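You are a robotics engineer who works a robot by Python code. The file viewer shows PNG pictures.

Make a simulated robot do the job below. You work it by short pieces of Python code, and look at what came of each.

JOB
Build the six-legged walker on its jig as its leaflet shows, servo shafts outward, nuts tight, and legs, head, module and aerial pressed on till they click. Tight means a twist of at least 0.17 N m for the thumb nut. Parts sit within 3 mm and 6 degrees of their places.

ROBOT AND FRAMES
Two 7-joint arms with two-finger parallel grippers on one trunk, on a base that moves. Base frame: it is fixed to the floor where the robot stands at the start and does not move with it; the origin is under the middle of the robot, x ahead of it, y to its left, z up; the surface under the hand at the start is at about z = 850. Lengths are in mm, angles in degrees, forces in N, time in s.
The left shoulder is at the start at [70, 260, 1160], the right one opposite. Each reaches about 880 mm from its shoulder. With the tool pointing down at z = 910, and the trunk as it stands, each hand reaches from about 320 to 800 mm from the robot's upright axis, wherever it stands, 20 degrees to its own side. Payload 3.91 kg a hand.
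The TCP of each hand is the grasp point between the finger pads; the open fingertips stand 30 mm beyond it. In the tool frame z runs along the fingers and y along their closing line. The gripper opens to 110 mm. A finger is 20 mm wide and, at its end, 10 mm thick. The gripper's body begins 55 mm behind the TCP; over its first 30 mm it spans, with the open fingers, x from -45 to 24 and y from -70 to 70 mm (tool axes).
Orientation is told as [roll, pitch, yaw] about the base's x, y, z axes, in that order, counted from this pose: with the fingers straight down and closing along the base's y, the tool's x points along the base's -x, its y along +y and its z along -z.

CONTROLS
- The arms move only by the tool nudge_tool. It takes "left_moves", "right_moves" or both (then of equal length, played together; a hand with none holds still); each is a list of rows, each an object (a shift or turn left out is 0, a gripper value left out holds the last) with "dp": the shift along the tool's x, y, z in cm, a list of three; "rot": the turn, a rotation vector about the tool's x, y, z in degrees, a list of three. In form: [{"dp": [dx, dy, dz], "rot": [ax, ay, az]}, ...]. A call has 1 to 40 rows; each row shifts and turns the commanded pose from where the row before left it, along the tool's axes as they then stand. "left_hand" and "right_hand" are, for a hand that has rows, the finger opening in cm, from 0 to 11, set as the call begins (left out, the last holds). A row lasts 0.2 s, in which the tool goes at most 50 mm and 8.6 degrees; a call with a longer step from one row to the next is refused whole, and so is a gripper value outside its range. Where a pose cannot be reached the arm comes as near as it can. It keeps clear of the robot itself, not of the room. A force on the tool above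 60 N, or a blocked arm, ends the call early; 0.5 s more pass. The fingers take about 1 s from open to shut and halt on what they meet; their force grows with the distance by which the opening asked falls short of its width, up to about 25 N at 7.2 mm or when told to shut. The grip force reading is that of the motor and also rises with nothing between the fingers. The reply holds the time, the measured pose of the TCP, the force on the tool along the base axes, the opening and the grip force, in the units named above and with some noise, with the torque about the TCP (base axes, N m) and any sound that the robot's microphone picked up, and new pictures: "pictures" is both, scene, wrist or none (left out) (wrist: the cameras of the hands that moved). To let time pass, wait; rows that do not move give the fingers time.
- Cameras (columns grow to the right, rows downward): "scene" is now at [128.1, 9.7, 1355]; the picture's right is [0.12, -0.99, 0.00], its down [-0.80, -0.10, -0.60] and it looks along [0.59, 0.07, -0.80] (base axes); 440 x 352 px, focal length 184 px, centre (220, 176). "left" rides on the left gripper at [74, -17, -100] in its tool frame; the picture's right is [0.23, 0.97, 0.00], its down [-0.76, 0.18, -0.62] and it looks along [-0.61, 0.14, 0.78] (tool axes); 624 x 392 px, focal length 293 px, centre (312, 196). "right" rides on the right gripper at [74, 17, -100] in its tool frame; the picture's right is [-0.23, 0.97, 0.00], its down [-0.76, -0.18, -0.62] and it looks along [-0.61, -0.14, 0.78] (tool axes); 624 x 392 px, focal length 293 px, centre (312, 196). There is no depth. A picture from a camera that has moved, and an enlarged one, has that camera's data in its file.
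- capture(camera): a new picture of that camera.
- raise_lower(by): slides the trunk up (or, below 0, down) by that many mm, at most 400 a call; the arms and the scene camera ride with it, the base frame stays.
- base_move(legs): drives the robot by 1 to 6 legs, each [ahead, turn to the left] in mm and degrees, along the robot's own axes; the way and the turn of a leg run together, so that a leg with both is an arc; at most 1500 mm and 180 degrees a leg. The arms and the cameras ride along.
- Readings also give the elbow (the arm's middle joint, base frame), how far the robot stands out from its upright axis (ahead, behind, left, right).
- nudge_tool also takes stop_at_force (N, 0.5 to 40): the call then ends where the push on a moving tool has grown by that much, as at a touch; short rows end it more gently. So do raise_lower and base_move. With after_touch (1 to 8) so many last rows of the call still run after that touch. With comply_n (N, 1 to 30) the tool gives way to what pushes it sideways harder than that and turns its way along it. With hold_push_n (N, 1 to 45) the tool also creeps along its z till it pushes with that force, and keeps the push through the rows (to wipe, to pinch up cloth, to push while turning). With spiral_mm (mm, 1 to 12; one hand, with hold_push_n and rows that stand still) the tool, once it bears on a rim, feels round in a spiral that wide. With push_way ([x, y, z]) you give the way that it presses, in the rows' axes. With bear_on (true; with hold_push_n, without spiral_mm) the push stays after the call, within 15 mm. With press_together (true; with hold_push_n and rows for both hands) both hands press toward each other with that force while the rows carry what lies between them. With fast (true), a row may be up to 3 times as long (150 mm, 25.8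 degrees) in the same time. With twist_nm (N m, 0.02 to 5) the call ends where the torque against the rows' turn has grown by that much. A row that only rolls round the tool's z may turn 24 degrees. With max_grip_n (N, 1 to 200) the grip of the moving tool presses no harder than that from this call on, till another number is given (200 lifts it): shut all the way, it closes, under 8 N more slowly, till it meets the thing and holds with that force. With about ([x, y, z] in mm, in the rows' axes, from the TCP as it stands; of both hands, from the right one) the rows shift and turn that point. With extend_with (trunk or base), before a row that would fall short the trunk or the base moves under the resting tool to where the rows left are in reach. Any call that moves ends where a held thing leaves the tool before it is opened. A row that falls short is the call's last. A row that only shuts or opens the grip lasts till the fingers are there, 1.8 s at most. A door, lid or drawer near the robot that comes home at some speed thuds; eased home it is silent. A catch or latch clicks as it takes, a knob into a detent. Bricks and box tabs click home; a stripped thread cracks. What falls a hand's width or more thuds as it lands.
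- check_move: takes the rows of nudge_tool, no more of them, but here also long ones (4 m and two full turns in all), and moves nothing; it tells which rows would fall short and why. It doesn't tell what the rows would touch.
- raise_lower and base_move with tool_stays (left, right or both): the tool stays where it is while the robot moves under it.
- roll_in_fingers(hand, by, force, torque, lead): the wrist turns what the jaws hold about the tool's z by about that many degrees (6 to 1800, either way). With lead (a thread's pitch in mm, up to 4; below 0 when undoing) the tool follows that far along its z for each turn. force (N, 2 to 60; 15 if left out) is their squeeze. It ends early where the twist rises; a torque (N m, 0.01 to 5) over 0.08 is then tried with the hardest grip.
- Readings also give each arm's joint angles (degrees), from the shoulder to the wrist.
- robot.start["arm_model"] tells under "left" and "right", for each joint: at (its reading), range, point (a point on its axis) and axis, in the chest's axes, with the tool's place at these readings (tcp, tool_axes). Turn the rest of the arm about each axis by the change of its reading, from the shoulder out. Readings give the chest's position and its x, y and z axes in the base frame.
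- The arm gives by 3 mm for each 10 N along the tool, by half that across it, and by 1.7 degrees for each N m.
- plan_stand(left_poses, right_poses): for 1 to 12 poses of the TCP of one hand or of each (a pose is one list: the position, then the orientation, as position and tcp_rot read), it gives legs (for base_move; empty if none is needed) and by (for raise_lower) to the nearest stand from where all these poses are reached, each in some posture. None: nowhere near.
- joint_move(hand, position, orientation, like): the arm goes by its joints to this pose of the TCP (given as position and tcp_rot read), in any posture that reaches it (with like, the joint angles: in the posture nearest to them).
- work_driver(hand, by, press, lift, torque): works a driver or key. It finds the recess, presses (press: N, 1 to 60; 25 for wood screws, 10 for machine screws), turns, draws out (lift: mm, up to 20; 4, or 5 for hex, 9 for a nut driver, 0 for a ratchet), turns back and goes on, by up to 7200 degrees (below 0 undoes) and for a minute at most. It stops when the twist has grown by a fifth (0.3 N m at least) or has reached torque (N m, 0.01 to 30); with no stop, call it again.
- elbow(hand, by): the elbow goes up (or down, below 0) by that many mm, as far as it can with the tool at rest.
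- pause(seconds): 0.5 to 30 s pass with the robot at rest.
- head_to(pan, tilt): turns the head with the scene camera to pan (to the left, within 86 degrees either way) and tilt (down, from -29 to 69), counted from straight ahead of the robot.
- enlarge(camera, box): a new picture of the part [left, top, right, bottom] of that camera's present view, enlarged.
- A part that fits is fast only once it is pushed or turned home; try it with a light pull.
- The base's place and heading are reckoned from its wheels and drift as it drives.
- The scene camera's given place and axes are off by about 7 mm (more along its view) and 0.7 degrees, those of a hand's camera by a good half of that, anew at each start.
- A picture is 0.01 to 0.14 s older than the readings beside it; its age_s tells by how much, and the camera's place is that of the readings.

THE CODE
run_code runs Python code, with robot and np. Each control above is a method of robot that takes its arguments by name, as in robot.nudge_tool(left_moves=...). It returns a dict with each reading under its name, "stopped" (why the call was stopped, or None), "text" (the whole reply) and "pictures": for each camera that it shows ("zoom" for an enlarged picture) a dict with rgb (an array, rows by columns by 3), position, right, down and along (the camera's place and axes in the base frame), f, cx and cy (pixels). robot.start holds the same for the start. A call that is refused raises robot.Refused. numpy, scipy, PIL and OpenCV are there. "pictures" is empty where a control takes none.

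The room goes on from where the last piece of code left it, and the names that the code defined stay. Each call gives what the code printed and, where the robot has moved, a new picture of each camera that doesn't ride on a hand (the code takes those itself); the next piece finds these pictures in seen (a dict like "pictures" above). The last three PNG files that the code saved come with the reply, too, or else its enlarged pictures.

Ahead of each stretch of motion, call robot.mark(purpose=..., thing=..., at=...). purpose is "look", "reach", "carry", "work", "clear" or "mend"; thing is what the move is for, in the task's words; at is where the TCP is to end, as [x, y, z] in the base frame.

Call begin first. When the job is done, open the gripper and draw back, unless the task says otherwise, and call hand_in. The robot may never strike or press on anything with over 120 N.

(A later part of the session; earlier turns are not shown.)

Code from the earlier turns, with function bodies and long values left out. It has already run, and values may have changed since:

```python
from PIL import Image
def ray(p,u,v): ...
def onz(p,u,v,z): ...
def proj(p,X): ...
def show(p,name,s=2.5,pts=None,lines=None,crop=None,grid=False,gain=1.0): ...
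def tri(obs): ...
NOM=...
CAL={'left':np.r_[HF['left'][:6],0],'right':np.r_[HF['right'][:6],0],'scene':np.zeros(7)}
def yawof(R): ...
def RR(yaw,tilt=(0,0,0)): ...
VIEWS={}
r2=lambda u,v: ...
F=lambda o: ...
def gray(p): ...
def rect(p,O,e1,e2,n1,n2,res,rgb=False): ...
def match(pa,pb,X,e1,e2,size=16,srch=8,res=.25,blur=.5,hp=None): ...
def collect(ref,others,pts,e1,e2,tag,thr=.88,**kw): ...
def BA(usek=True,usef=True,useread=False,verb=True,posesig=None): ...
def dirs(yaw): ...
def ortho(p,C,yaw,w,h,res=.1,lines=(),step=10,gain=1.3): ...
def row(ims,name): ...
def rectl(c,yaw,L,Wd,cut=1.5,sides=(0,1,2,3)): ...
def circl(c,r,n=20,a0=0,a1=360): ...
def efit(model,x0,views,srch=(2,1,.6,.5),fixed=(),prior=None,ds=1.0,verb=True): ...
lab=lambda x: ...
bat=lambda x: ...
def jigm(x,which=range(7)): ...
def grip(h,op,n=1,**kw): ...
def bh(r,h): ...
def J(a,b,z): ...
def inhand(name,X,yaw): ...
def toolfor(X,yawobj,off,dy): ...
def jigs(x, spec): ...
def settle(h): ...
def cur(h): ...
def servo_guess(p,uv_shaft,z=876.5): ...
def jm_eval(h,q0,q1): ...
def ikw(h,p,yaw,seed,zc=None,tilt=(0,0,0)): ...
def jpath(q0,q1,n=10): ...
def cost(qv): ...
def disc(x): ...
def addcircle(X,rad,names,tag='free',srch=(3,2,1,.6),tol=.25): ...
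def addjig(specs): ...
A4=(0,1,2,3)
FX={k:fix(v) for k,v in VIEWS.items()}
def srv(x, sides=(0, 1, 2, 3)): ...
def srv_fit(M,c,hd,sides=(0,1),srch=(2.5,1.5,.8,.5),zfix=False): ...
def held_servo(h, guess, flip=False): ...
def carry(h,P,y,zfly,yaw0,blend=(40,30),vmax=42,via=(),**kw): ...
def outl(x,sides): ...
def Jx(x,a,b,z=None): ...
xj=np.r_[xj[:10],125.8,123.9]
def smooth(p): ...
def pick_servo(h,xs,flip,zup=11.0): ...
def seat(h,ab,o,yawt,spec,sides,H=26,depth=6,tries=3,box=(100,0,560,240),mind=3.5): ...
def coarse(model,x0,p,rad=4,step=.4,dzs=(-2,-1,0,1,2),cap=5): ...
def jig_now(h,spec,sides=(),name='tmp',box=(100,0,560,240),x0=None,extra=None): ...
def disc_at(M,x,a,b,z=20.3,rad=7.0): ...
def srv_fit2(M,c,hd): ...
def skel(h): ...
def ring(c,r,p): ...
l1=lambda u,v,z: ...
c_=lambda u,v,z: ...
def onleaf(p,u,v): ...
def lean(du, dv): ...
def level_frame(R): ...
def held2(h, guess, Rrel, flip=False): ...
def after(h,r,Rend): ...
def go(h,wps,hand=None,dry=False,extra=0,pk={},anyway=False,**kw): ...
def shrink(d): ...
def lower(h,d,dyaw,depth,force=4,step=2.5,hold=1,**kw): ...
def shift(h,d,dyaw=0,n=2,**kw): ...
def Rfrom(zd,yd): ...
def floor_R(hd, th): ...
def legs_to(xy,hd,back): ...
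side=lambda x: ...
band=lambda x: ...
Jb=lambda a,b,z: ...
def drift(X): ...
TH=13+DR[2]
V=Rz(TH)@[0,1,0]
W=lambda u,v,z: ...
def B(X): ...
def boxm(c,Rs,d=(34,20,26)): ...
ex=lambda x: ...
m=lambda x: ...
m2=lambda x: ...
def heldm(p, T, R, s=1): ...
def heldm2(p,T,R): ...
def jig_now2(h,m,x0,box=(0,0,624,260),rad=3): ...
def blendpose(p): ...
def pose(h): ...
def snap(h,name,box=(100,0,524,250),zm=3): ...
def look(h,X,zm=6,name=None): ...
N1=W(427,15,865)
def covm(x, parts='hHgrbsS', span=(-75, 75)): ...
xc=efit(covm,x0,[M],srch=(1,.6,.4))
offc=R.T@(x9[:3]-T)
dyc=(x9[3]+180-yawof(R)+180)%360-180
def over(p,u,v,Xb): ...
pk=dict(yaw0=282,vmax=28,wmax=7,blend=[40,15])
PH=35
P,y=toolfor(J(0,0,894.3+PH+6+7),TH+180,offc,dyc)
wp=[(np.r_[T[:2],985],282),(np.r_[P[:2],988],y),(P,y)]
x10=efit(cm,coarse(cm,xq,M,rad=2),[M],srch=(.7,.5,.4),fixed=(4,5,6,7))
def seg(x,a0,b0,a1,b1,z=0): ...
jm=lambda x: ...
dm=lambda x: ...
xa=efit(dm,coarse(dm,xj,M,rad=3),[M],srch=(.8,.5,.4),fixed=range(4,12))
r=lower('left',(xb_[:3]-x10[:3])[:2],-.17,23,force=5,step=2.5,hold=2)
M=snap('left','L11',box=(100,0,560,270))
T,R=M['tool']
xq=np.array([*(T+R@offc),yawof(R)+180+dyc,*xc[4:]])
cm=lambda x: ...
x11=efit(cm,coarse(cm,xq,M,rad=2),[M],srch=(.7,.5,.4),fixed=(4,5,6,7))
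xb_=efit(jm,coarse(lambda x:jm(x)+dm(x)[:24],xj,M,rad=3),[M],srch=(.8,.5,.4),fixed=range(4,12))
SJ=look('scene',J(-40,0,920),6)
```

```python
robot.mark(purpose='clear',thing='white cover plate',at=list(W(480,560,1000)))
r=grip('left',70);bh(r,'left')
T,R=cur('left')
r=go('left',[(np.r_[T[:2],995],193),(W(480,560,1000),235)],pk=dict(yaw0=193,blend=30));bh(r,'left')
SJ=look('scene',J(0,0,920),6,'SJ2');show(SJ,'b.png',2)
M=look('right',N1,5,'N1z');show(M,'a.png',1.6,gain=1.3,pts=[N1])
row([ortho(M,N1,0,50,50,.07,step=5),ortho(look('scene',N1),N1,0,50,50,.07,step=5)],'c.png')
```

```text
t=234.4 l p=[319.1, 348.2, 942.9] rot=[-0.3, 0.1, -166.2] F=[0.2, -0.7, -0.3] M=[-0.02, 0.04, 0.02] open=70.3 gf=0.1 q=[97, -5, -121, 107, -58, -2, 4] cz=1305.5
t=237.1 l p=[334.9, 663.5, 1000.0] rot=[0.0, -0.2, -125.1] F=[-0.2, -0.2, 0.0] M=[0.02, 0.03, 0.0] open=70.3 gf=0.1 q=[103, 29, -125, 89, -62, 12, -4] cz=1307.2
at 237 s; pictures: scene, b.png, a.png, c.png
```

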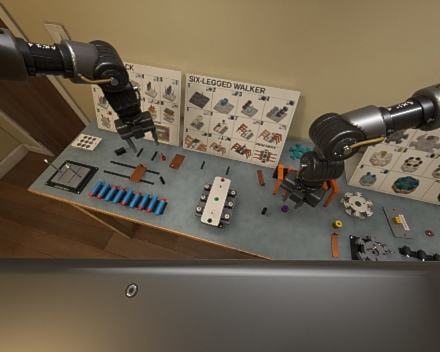

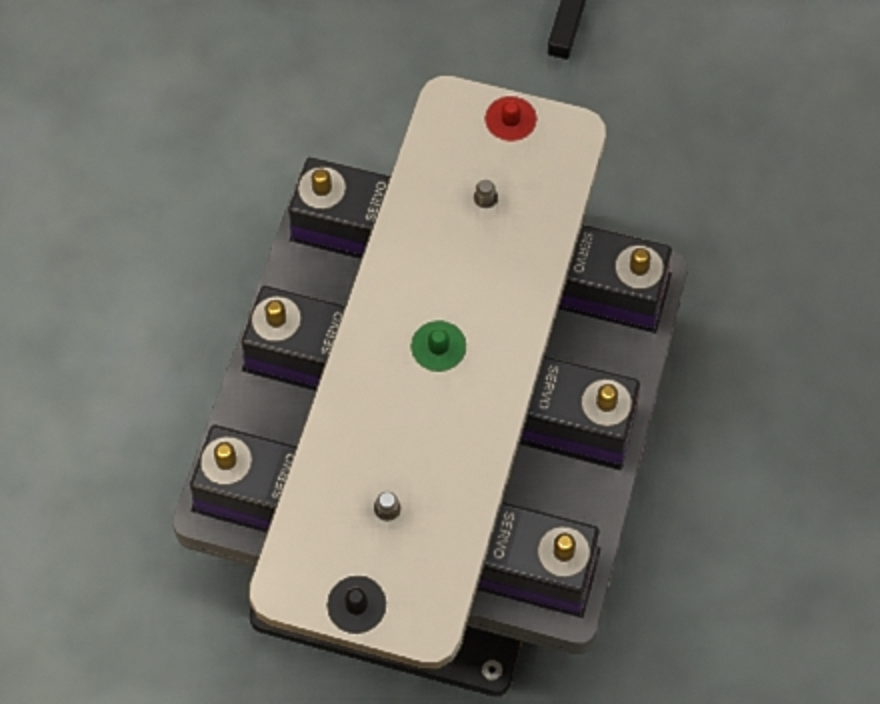

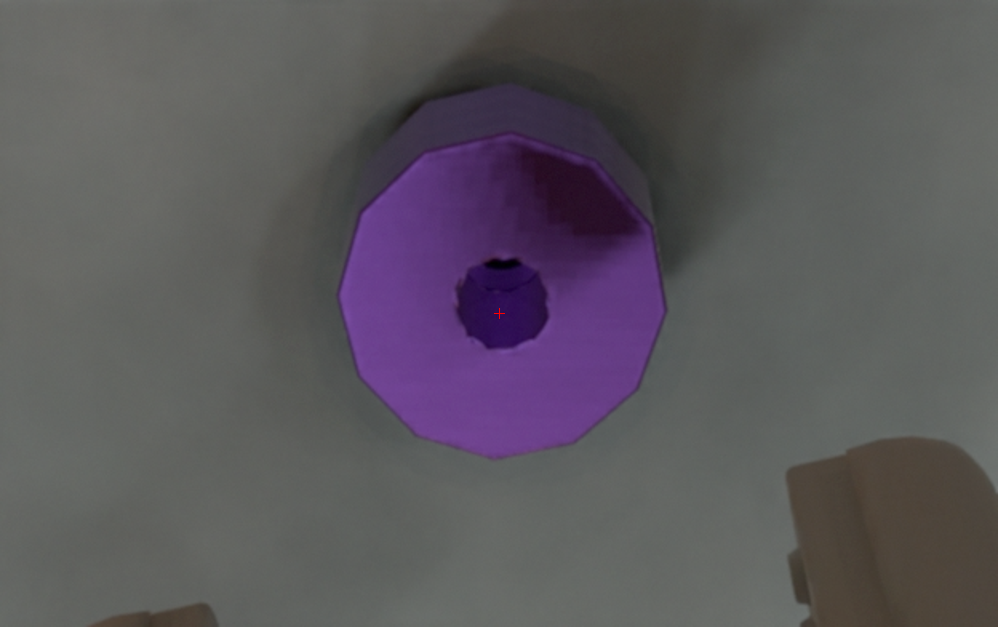

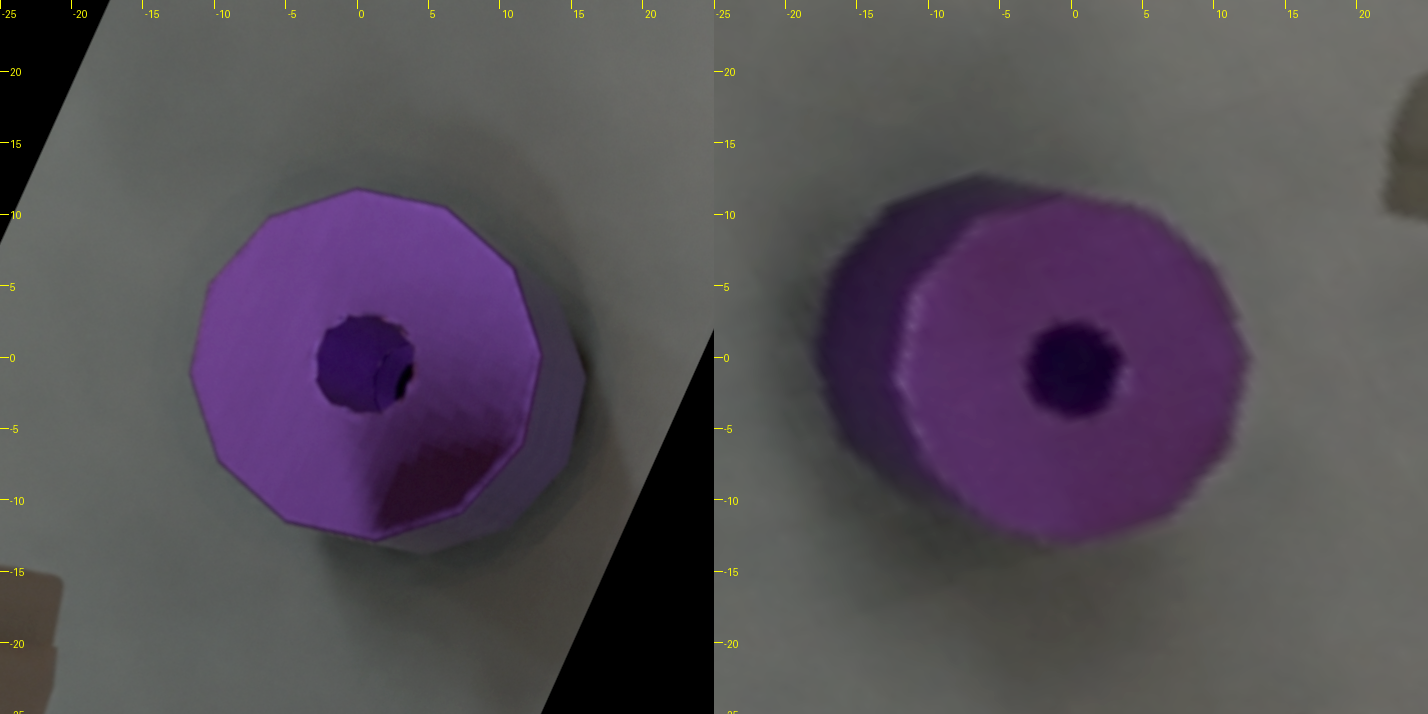

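```python
print(cur('right'), cur('left'))
print(xj, xc)
```

```text
(array([410.6 , 119.67, 950.4 ]), array([[ 0.98, -0.18,  0.  ],
       [-0.18, -0.98, -0.  ],
       [ 0.  ,  0.  , -1.  ]])) (array([334.84, 663.44, 999.88]), array([[ 0.57,  0.82, -0.  ],
       [ 0.82, -0.57, -0.  ],
       [-0.  ,  0.  , -1.  ]]))
[297.7  342.3  894.3   13.82  45.    40.    21.2   35.2   61.2   31.2  125.8  123.9 ] [438.86 455.69 860.23 102.19  57.87   3.66   8.03  78.1 ]
at 237 s; pictures: none, as the robot has not moved
```

```python
p=robot.capture(camera='right')['pictures']['right']
Image.fromarray(np.asarray(p['rgb'])).resize((1248,784),Image.LANCZOS).save('a.png')
p=robot.capture(camera='scene')['pictures']['scene']
Image.fromarray(np.asarray(p['rgb'])).resize((1320,1056),Image.LANCZOS).save('b.png')
print(N1)
```

```text
[412.46 120.62 865.  ]
at 237 s; pictures: a.png, b.png
```

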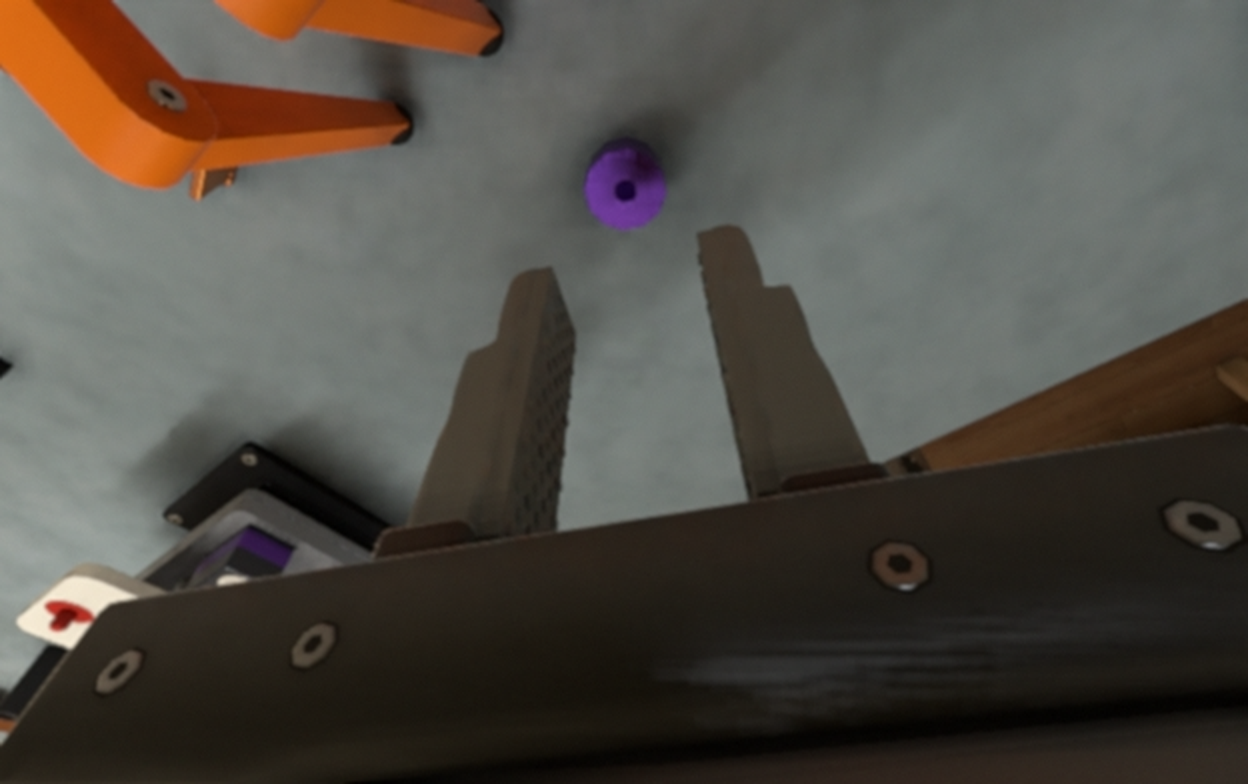

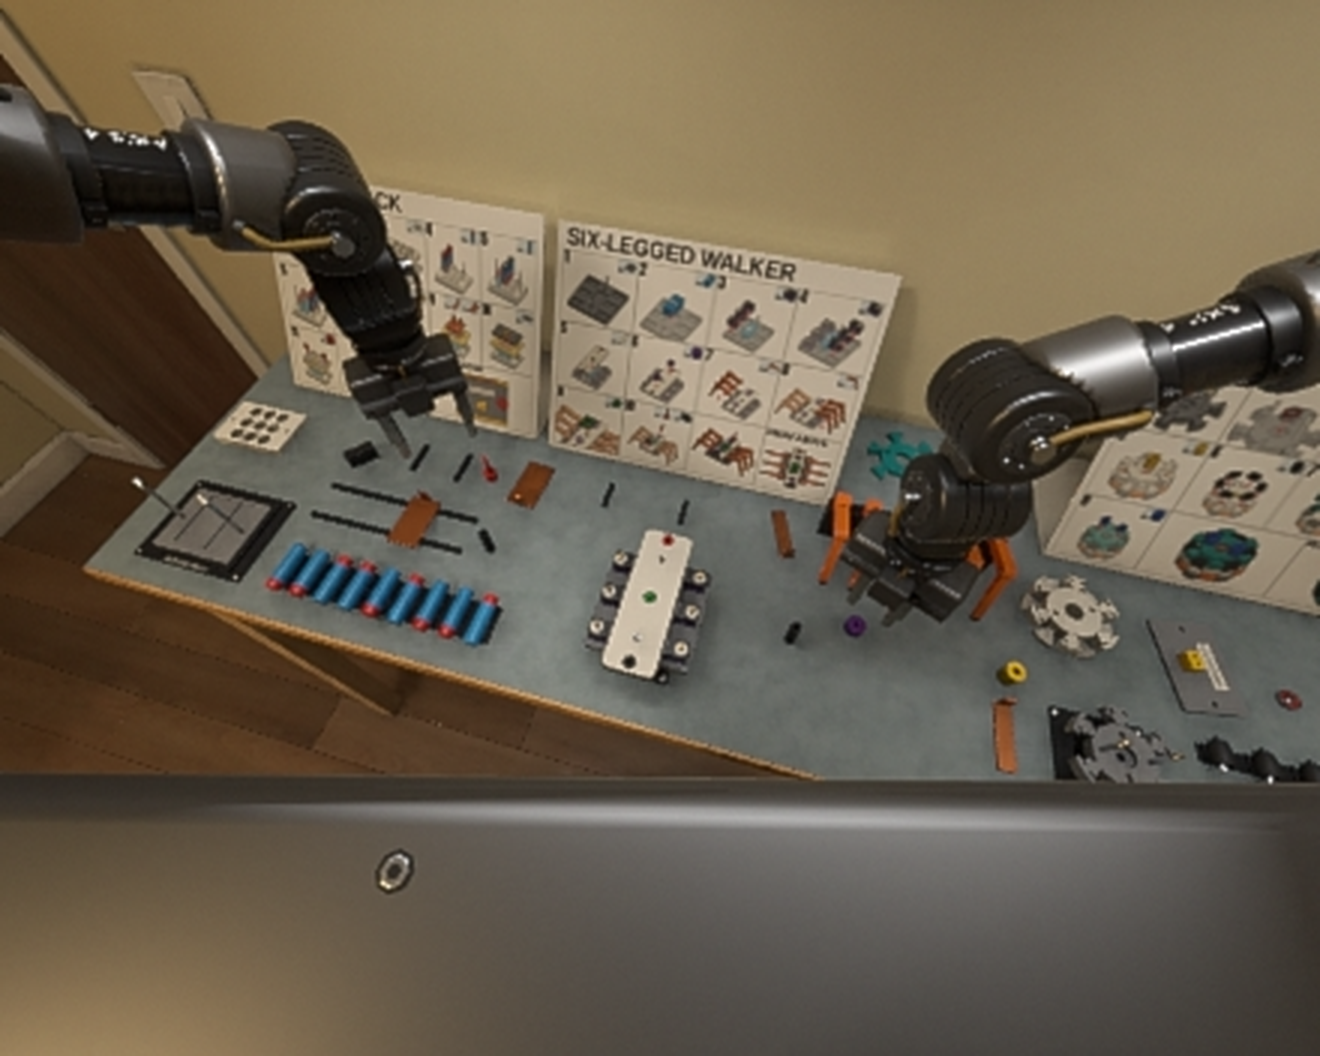

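```python
p=look('right',N1,6,'n1c')
def nutm(x,parts='th'):
    # x: top centre, vertex angle, vertex radius, hole radius
    o=[]
    if 't' in parts:o+=circl(x[:3],x[4],12,x[3],x[3]+360)
    if 'h' in parts:o+=circl(x[:3],x[5],12)
    return o
x=np.r_[N1,3,12.3,3.4]
x=coarse(nutm,x,p,rad=3,dzs=(0,))
x=efit(nutm,x,[p],srch=(.7,.5,.4),fixed=(2,))
show(p,'a.png',2,gain=1.8)
show(p,'b.png',2,lines=nutm(x)+nutm(x-[0,0,17,0,0,0],'t'),gain=1.8)
xn1=x
print(p['tool'])
q=look('scene',N1,6);show(q,'c.png',2,gain=1.3,lines=nutm(x))
```

```text
fit [413.09 120.1  865.     3.08  12.22   3.55] n,med [(96, 0.02)]
(array([410.6 , 119.67, 950.4 ]), array([[ 0.98, -0.18,  0.  ],
       [-0.18, -0.98, -0.  ],
       [ 0.  ,  0.  , -1.  ]]))
at 237 s; pictures: a.png, b.png, c.png
```

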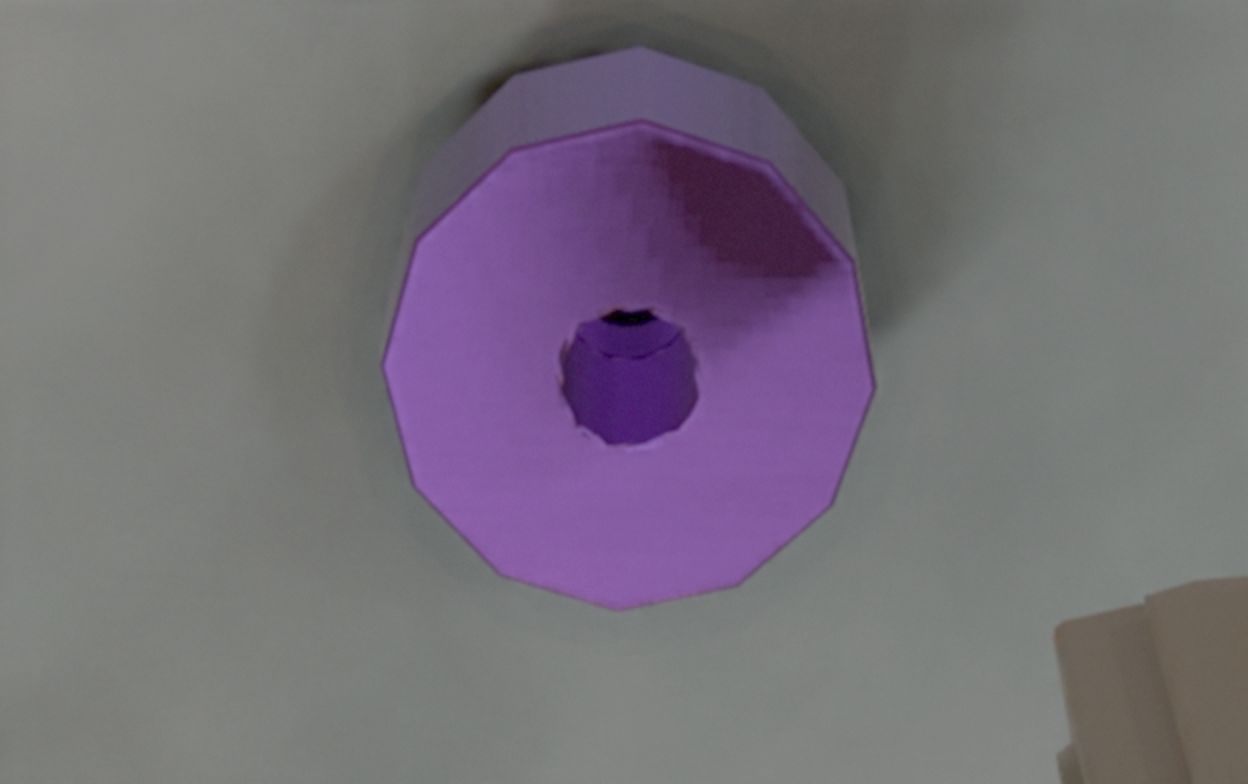

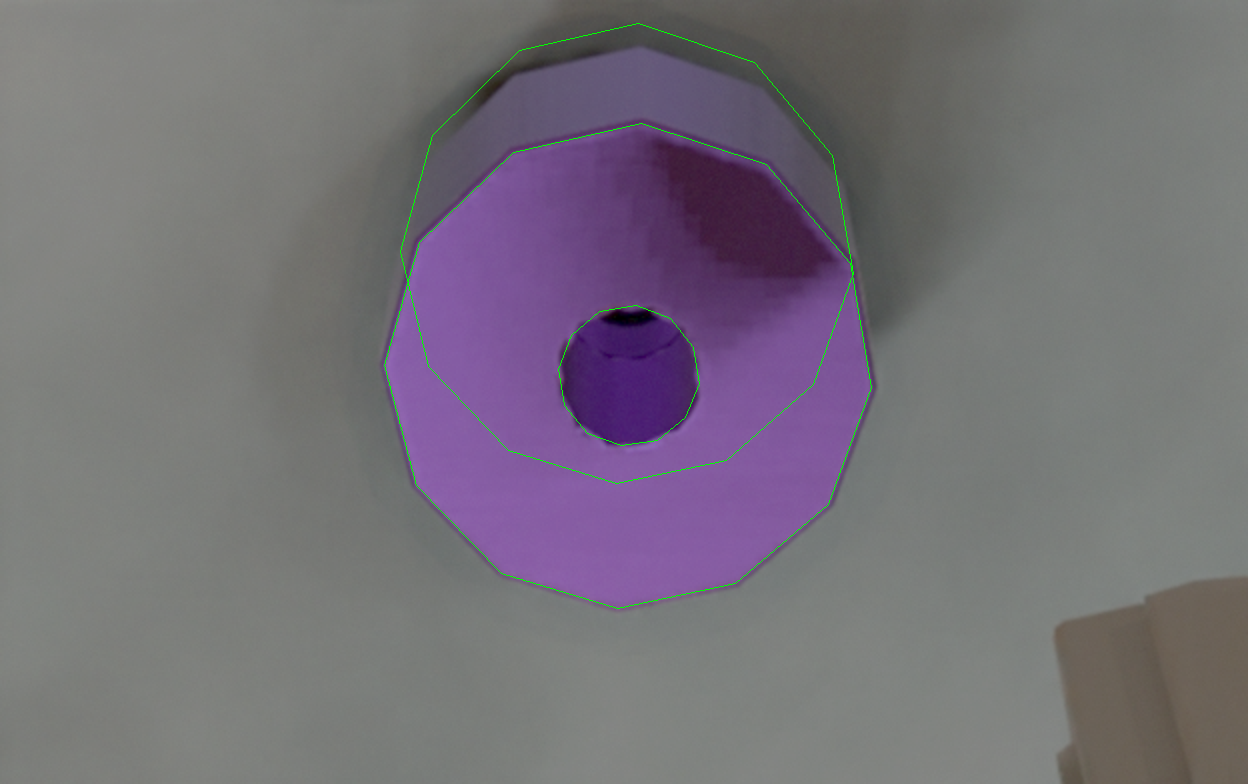

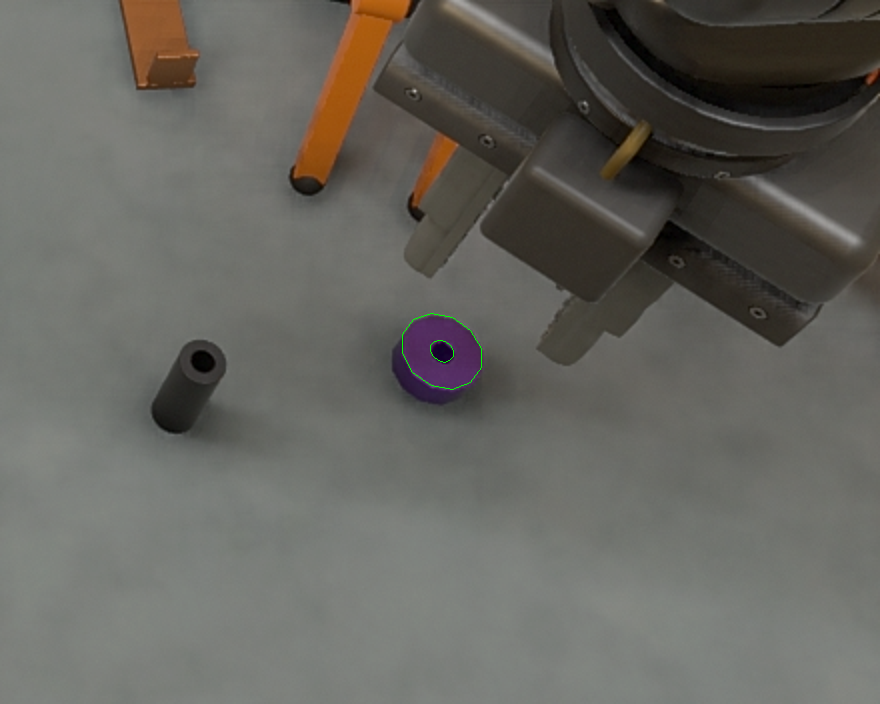

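```python
def nutm2(x):
    o=nutm(x)
    o+=circl([x[0],x[1],x[6]],x[4],2,x[3]+150,x[3]+210)
    return o
x=np.r_[xn1,848];x[:3]=onz(p,*proj(p,xn1[:3]),861.5);x[4]=12.5
x=efit(nutm2,x,[p],srch=(.7,.5,.4),fixed=(6,))
show(p,'b.png',2,lines=nutm2(x),gain=1.8)
xn1=x
print(tri([(p,*proj(p,x[:3])),(q,221,175.5)]))
# the leaflet, step 6
s=look('scene',W(596+.56*130,290,978),4);show(s,'a.png',2,gain=1.3)
```

```text
fit [-117.43  347.13 -725.87    3.08  123.41   35.51  848.  ] n,med [(1150, 0.19)]
(array([413.11, 120.1 , 865.01]), array([0.02, 0.02]))
at 237 s; pictures: b.png, a.png
```

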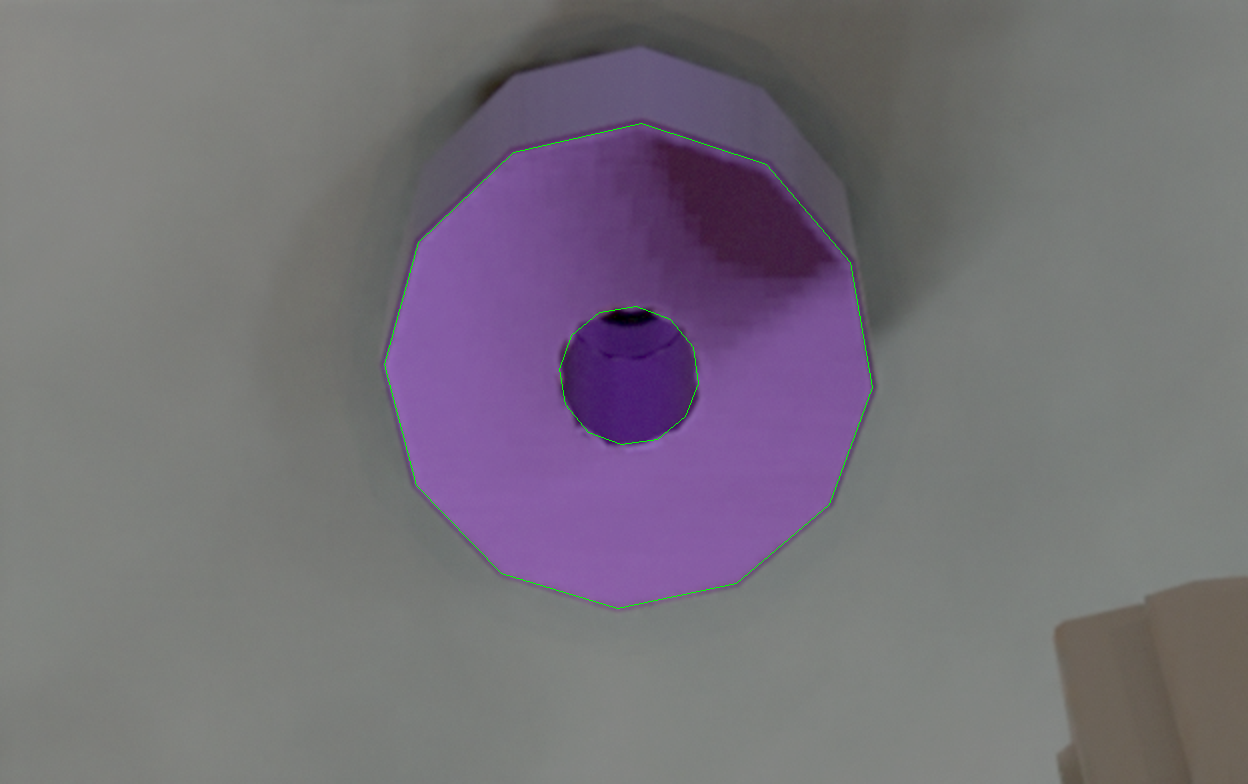

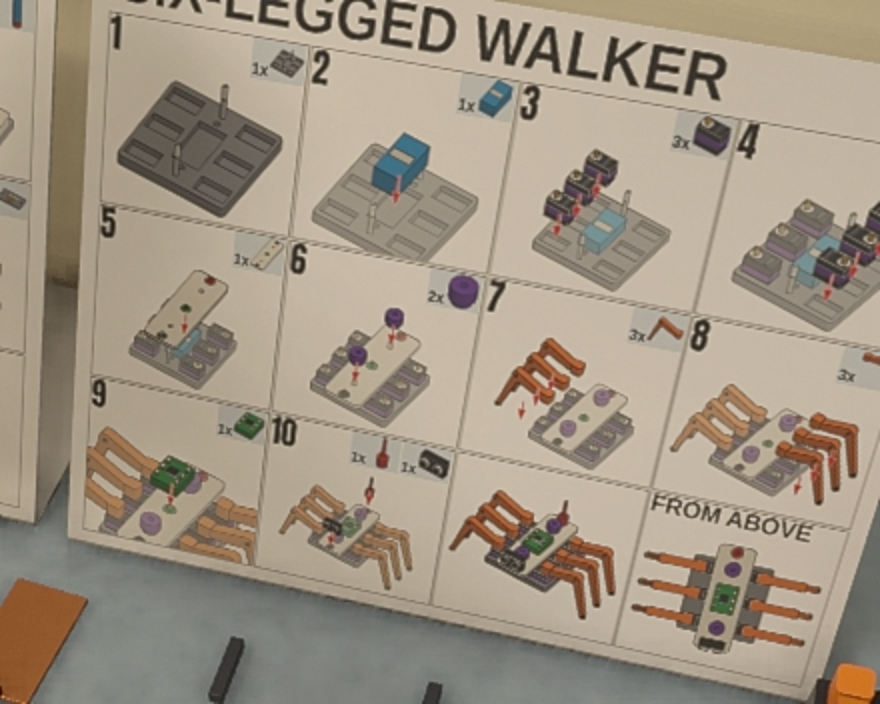

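```python
xn1=np.r_[413.09,120.1,865,3.08,12.22,3.55]
for zt in (861,863,865):
    Xt=onz(p,641/2,122/2,zt);o,d=ray(p,641/2,46/2);s_=np.linalg.lstsq(d[:2,None],(Xt-o)[:2],rcond=None)[0][0];print(zt,Xt,o+d*s_)
show(q,'c.png',6,gain=1.6,crop=(170,130,270,220),lines=nutm(xn1)+nutm(xn1-[0,0,13,0,0,0],'t'))
show(q,'a.png',6,gain=1.6,crop=(170,130,270,220))
print([k for k in VIEWS.keys()][-25:])
```

```text
861 [422.98 115.   861.  ] [422.94 114.9  848.04]
863 [423.52 114.78 863.  ] [423.48 114.68 850.19]
865 [424.06 114.56 865.  ] [424.02 114.46 852.33]
['L2z', 'L3z', 'L4', 'SCfloor', 'L5', 'L5z', 'L6', 'tmp', 'R9z', 'R9', 'R10z', 'R11', 'R11z', 'R12', 'R12z', 'SJ', 'R13', 'L7', 'L8', 'L9', 'L10', 'L11', 'SJ2', 'N1z', 'n1c']
at 237 s; pictures: c.png, a.png
```

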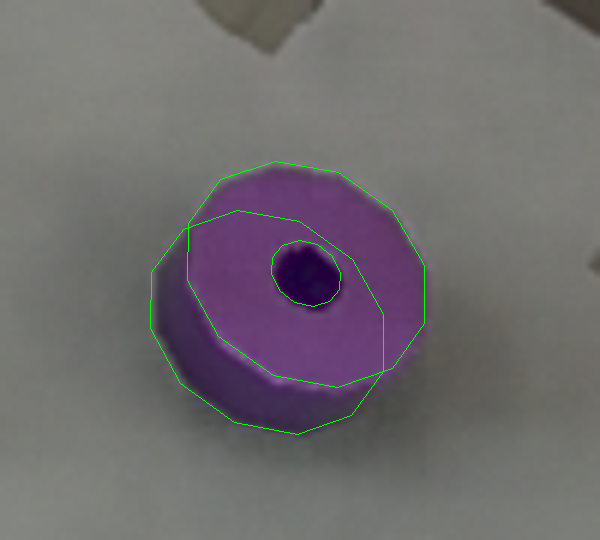

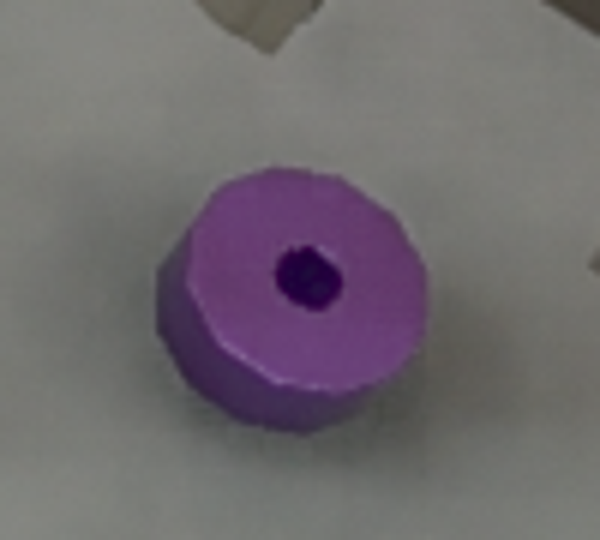

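```python
Mr=snap('right','R14',box=(0,0,300,130),zm=4)
show(Mr,'a.png',1,gain=1.4)
s=look('scene',W(550,20,920),5,'SL1');show(s,'b.png',2.5,gain=1.4)
s2=look('scene',W(550,-110,920),5,'SL2');show(s2,'c.png',2.5,gain=1.4)
```

```text
at 237 s; pictures: a.png, b.png, c.png
```

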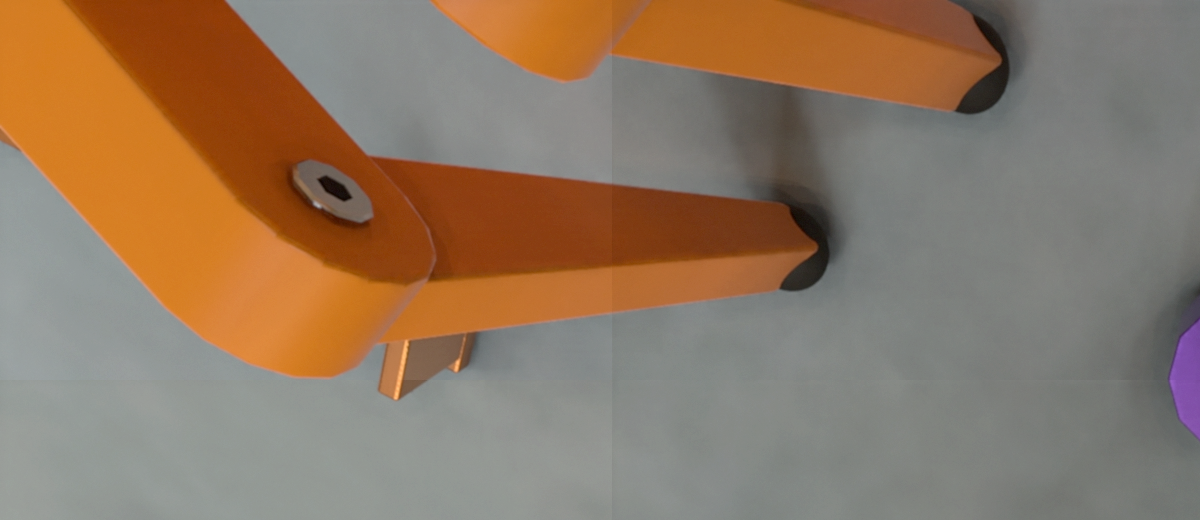

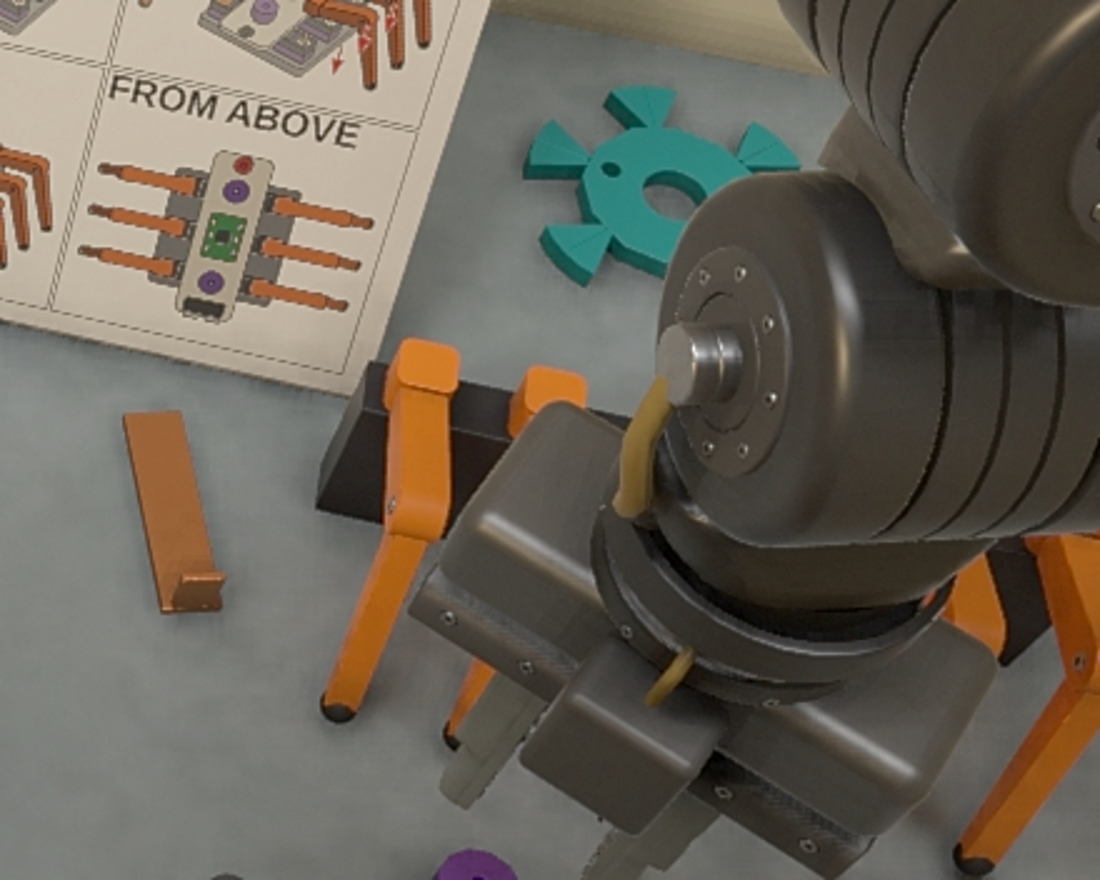

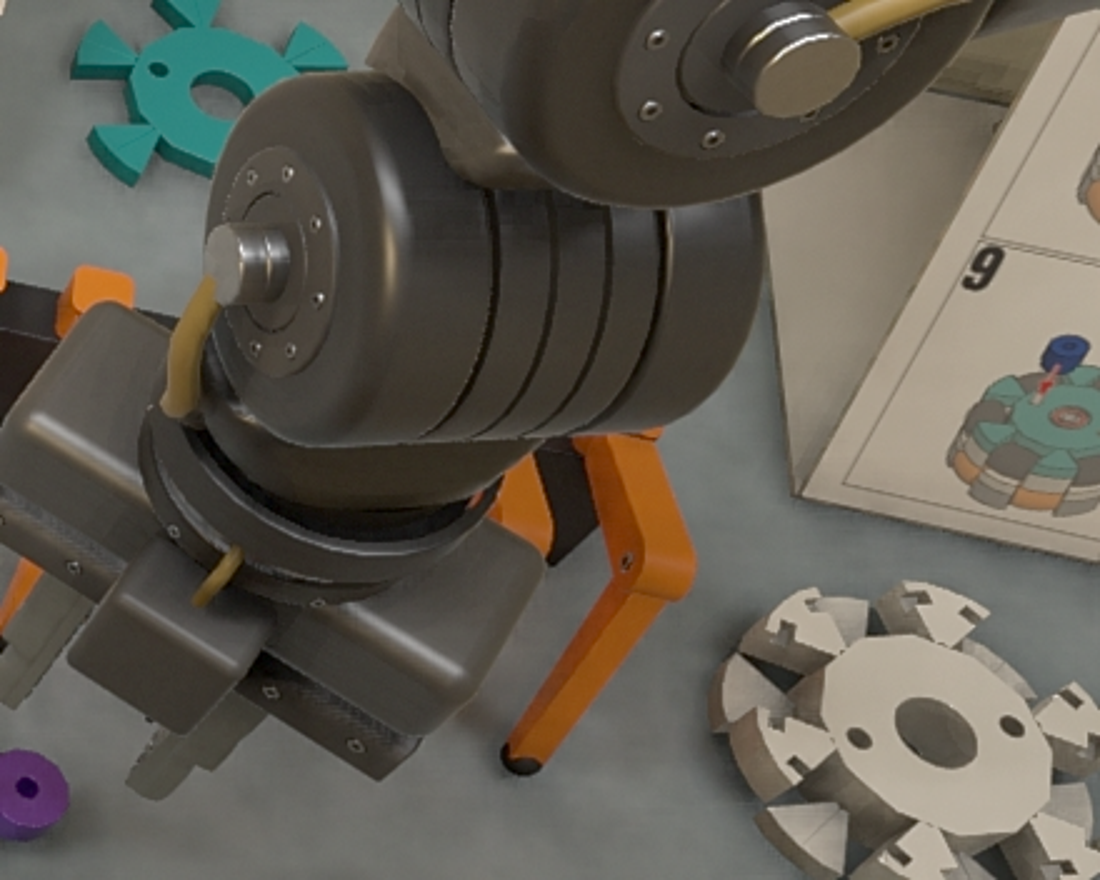

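```python
F,e=tri([(Mr,797,245),(s,338/2.5,706/2.5)]);print(B(F),e)
o1,d1=ray(Mr,334,187);o2,d2=ray(s,391/2.5,503/2.5)
A=np.c_[d1,-d2,V];sol=np.linalg.solve(A,o2-o1);print(B(o1+d1*sol[0]),B(o2+d2*sol[1]),sol[2])
T=np.array([413.0,120.15,888.1]);R=RR(168.1);print(B(T+R@[74,17,-100]))
```

```text
[482.24  58.15 852.25] [0.27 0.27]
[507.51  50.96 930.56] [507.51  65.97 930.56] 15.006801455613765
[486.7  -33.02 988.1 ]
at 237 s; pictures: none, as the robot has not moved
```

```python
T=np.array([413.0,120.15,888.3])
robot.mark(purpose='reach',thing='first thumb nut',at=T.tolist())
r=go('right',[(T+[0,0,25],168.1),(T,168.1)],hand=40,pk=dict(yaw0=170,vmax=20));bh(r,'right')
p=look('right',N1,5,'n1d')
x=coarse(nutm,xn1,p,rad=3,dzs=(0,));x=efit(nutm,x,[p],srch=(.7,.5,.4),fixed=(2,))
show(p,'a.png',2,gain=1.5,lines=nutm(x));Tt,Rt=p['tool'];print(Tt,Rt.T@(x[:3]-Tt),yawof(Rt))
x2=efit(nutm,x,[p,FX['n1c']],srch=(.9,.5,.4))
```

```text
t=238.8 r p=[412.1, 119.2, 888.0] rot=[0.2, 0.3, 168.0] F=[0.3, 0.8, 0.1] M=[-0.01, 0.03, -0.01] open=40.2 gf=0.2 q=[85, 32, -122, 122, -62, -21, 37] cz=1307.2
fit [411.5  119.88 865.     3.16  12.46   3.56] n,med [(96, 0.02)]
[412.83 119.25 888.02] [-1.53 -0.38 23.02] 167.9365705720866
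fit [412.   119.66 865.91   3.14  12.36   3.52] n,med [(96, 0.02), (34, 0.31)]
at 239 s; pictures: scene, a.png
```

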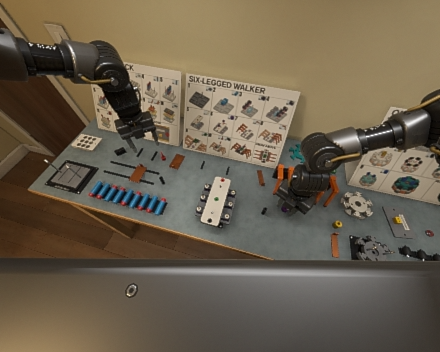

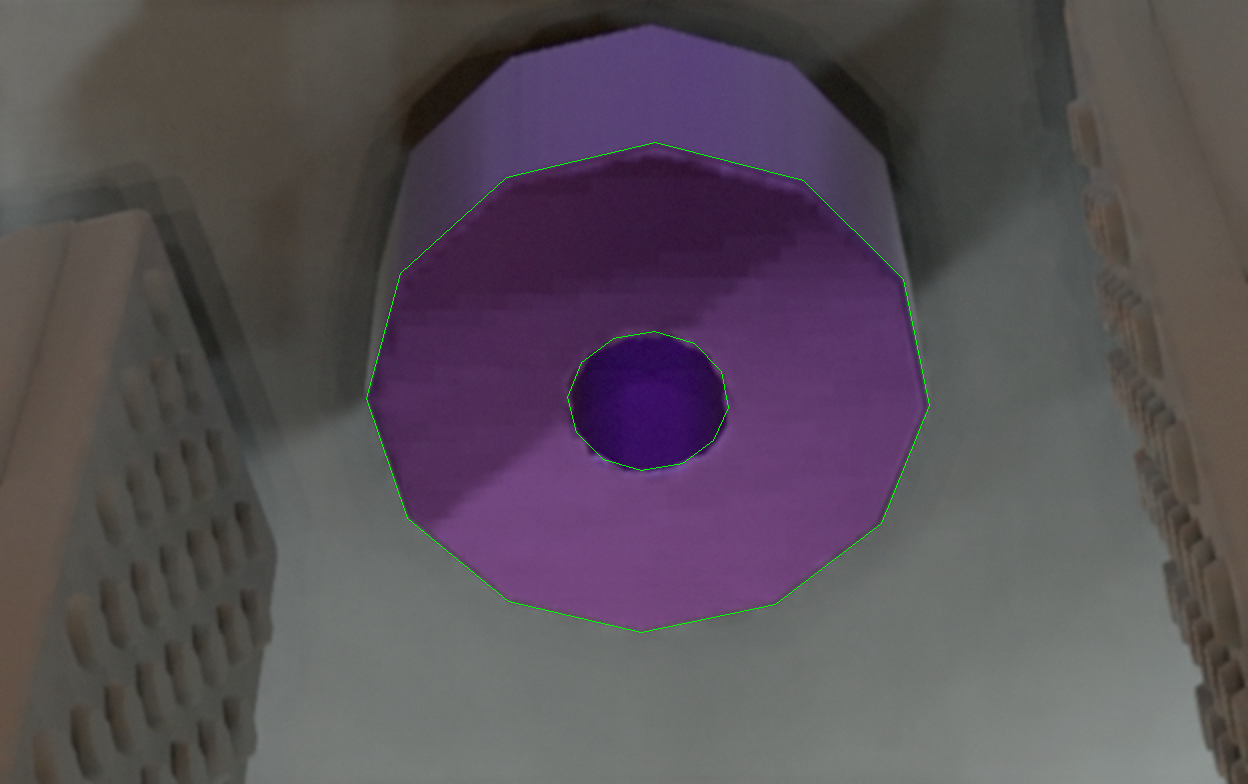

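```python
print(FX['n1c']['position'],FX['n1c']['f'],p['position'],p['f'],CAL, NOM)
for P,xx in((FX['n1c'],xn1),(p,x)):
    for z in (862,865,868,871):
        y=xx.copy();y[:3]=onz(P,*proj(P,xx[:3]),z);y[4:]*=(P['position'][2]-z)/(P['position'][2]-xx[2]);print(y)
```

```text
[ 471.43   95.12 1039.93] 1756.7 [472.88  92.75 977.52] 1465.4 {'left': array([ 0.68, -1.58, -6.18, -0.19, -0.14, -0.42,  0.  ]), 'right': array([-9.38, -3.5 , 10.78,  0.57,  0.38, -0.71,  0.  ]), 'scene': array([-6.97,  3.99, -0.75,  0.05, -0.21,  0.47,  0.  ])} {'right': (array([  74.,   17., -100.]), array([[-0.23,  0.97,  0.  ],
       [-0.76, -0.18, -0.62],
       [-0.61, -0.14,  0.78]])), 'left': (array([  74.,  -17., -100.]), array([[ 0.23,  0.97, -0.  ],
       [-0.76,  0.18, -0.62],
       [-0.61,  0.14,  0.78]]))}
[412.09 120.53 862.     3.08  12.43   3.61]
[413.09 120.1  865.     3.08  12.22   3.55]
[414.09 119.67 868.     3.08  12.01   3.49]
[415.09 119.24 871.     3.08  11.8    3.43]
[409.86 120.6  862.     3.16  12.79   3.65]
[411.5  119.88 865.     3.16  12.46   3.56]
[413.13 119.16 868.     3.16  12.13   3.46]
[414.77 118.43 871.     3.16  11.8    3.37]
at 239 s; pictures: none, as the robot has not moved
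```

```python
q=look('scene',N1,6)
Tt,Rt=p['tool']
def fing(Tt,Rt,op,zt=31.6,w=10):
    o=[]
    for s_ in(-1,1):
        c=[Tt+Rt@[a,s_*b,zt] for a,b in((-w,op/2),(w,op/2),(w,op/2+10),(-w,op/2+10),(-w,op/2))]
        o+=[[c[i],c[i+1]] for i in range(4)]
    return o
show(q,'b.png',4,gain=1.8,crop=(100,70,340,280),lines=nutm(xn1)+fing(Tt,Rt,41))
p2=look('right',N1,3);show(p2,'a.png',2,gain=1.6,lines=nutm(x)+fing(Tt,Rt,41))
```

```text
at 239 s; pictures: b.png, a.png
```

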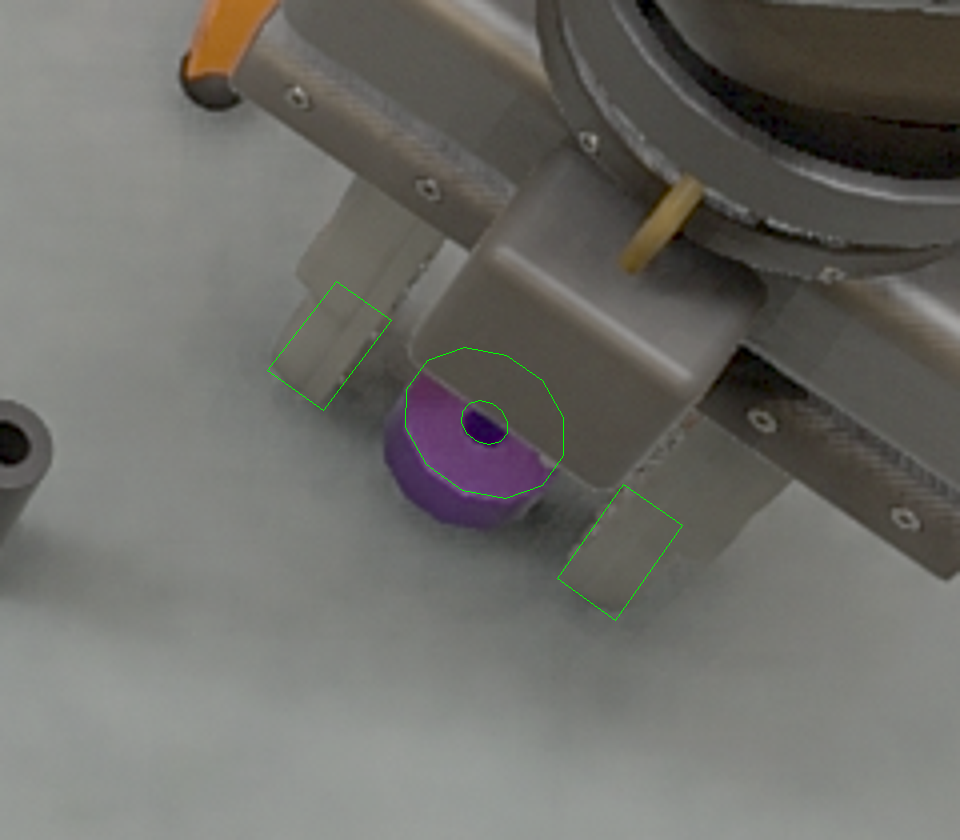

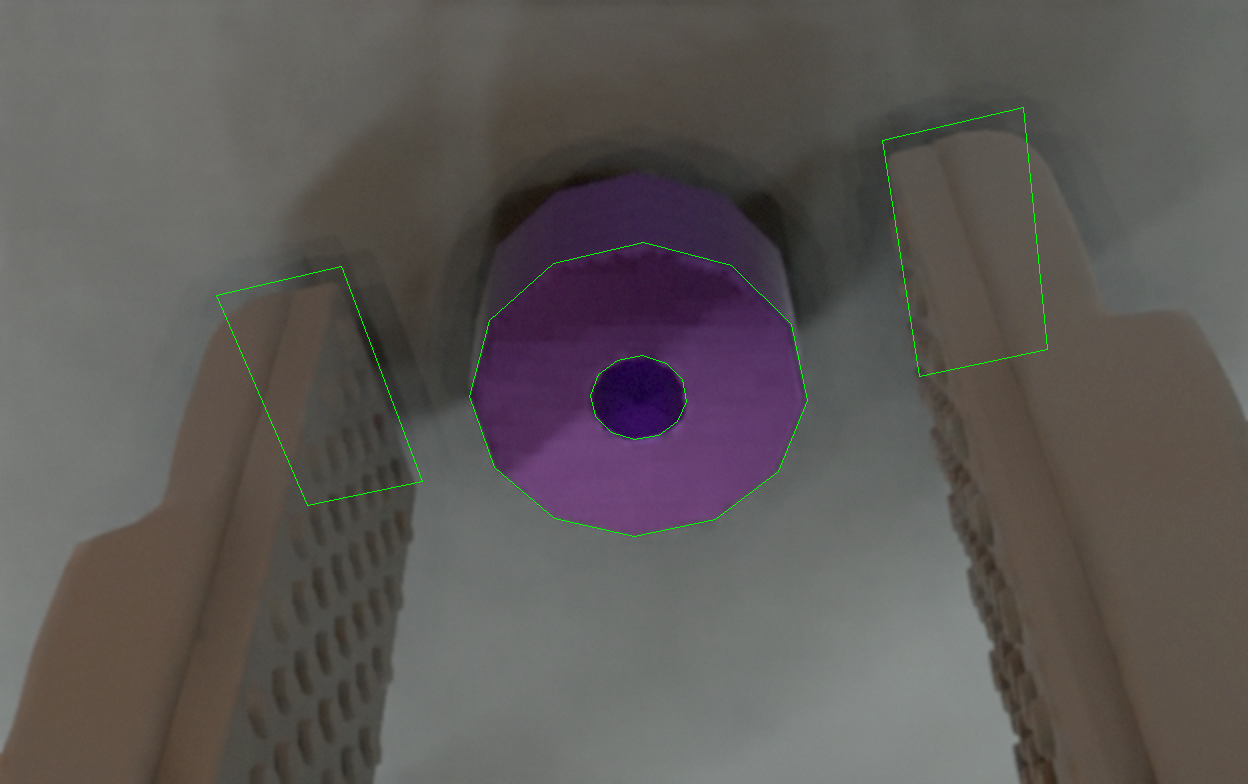

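```python
r=grip('right',0,max_grip_n=14);bh(r,'right')
p=look('right',N1,5,'n1e');Tt,Rt=p['tool']
x=coarse(nutm,np.r_[onz(p,*proj(p,x[:3]),866),x[3:]],p,rad=2,dzs=(0,));x=efit(nutm,x,[p],srch=(.7,.5,.4),fixed=(2,))
show(p,'a.png',2,gain=1.5,lines=nutm(x));offn=Rt.T@(x[:3]-Tt);print(Tt,offn,yawof(Rt))
NUTR=x[4]
print(J(-50,0,929),J(50,0,929))
```

```text
t=240.4 r p=[412.0, 119.0, 888.1] rot=[0.3, 0.3, 168.0] F=[0.5, -0.2, 0.1] M=[-0.02, 0.03, -0.03] open=24.1 gf=11.8 q=[85, 32, -122, 122, -62, -21, 37] cz=1307.2
fit [411.79 119.35 866.     3.27  12.36   3.54] n,med [(96, 0.02)]
[412.74 119.03 888.1 ] [-1.08 -0.16 22.1 ] 167.9295127818051
[249.15 330.35 929.  ] [346.25 354.25 929.  ]
at 240 s; pictures: scene, a.png
```

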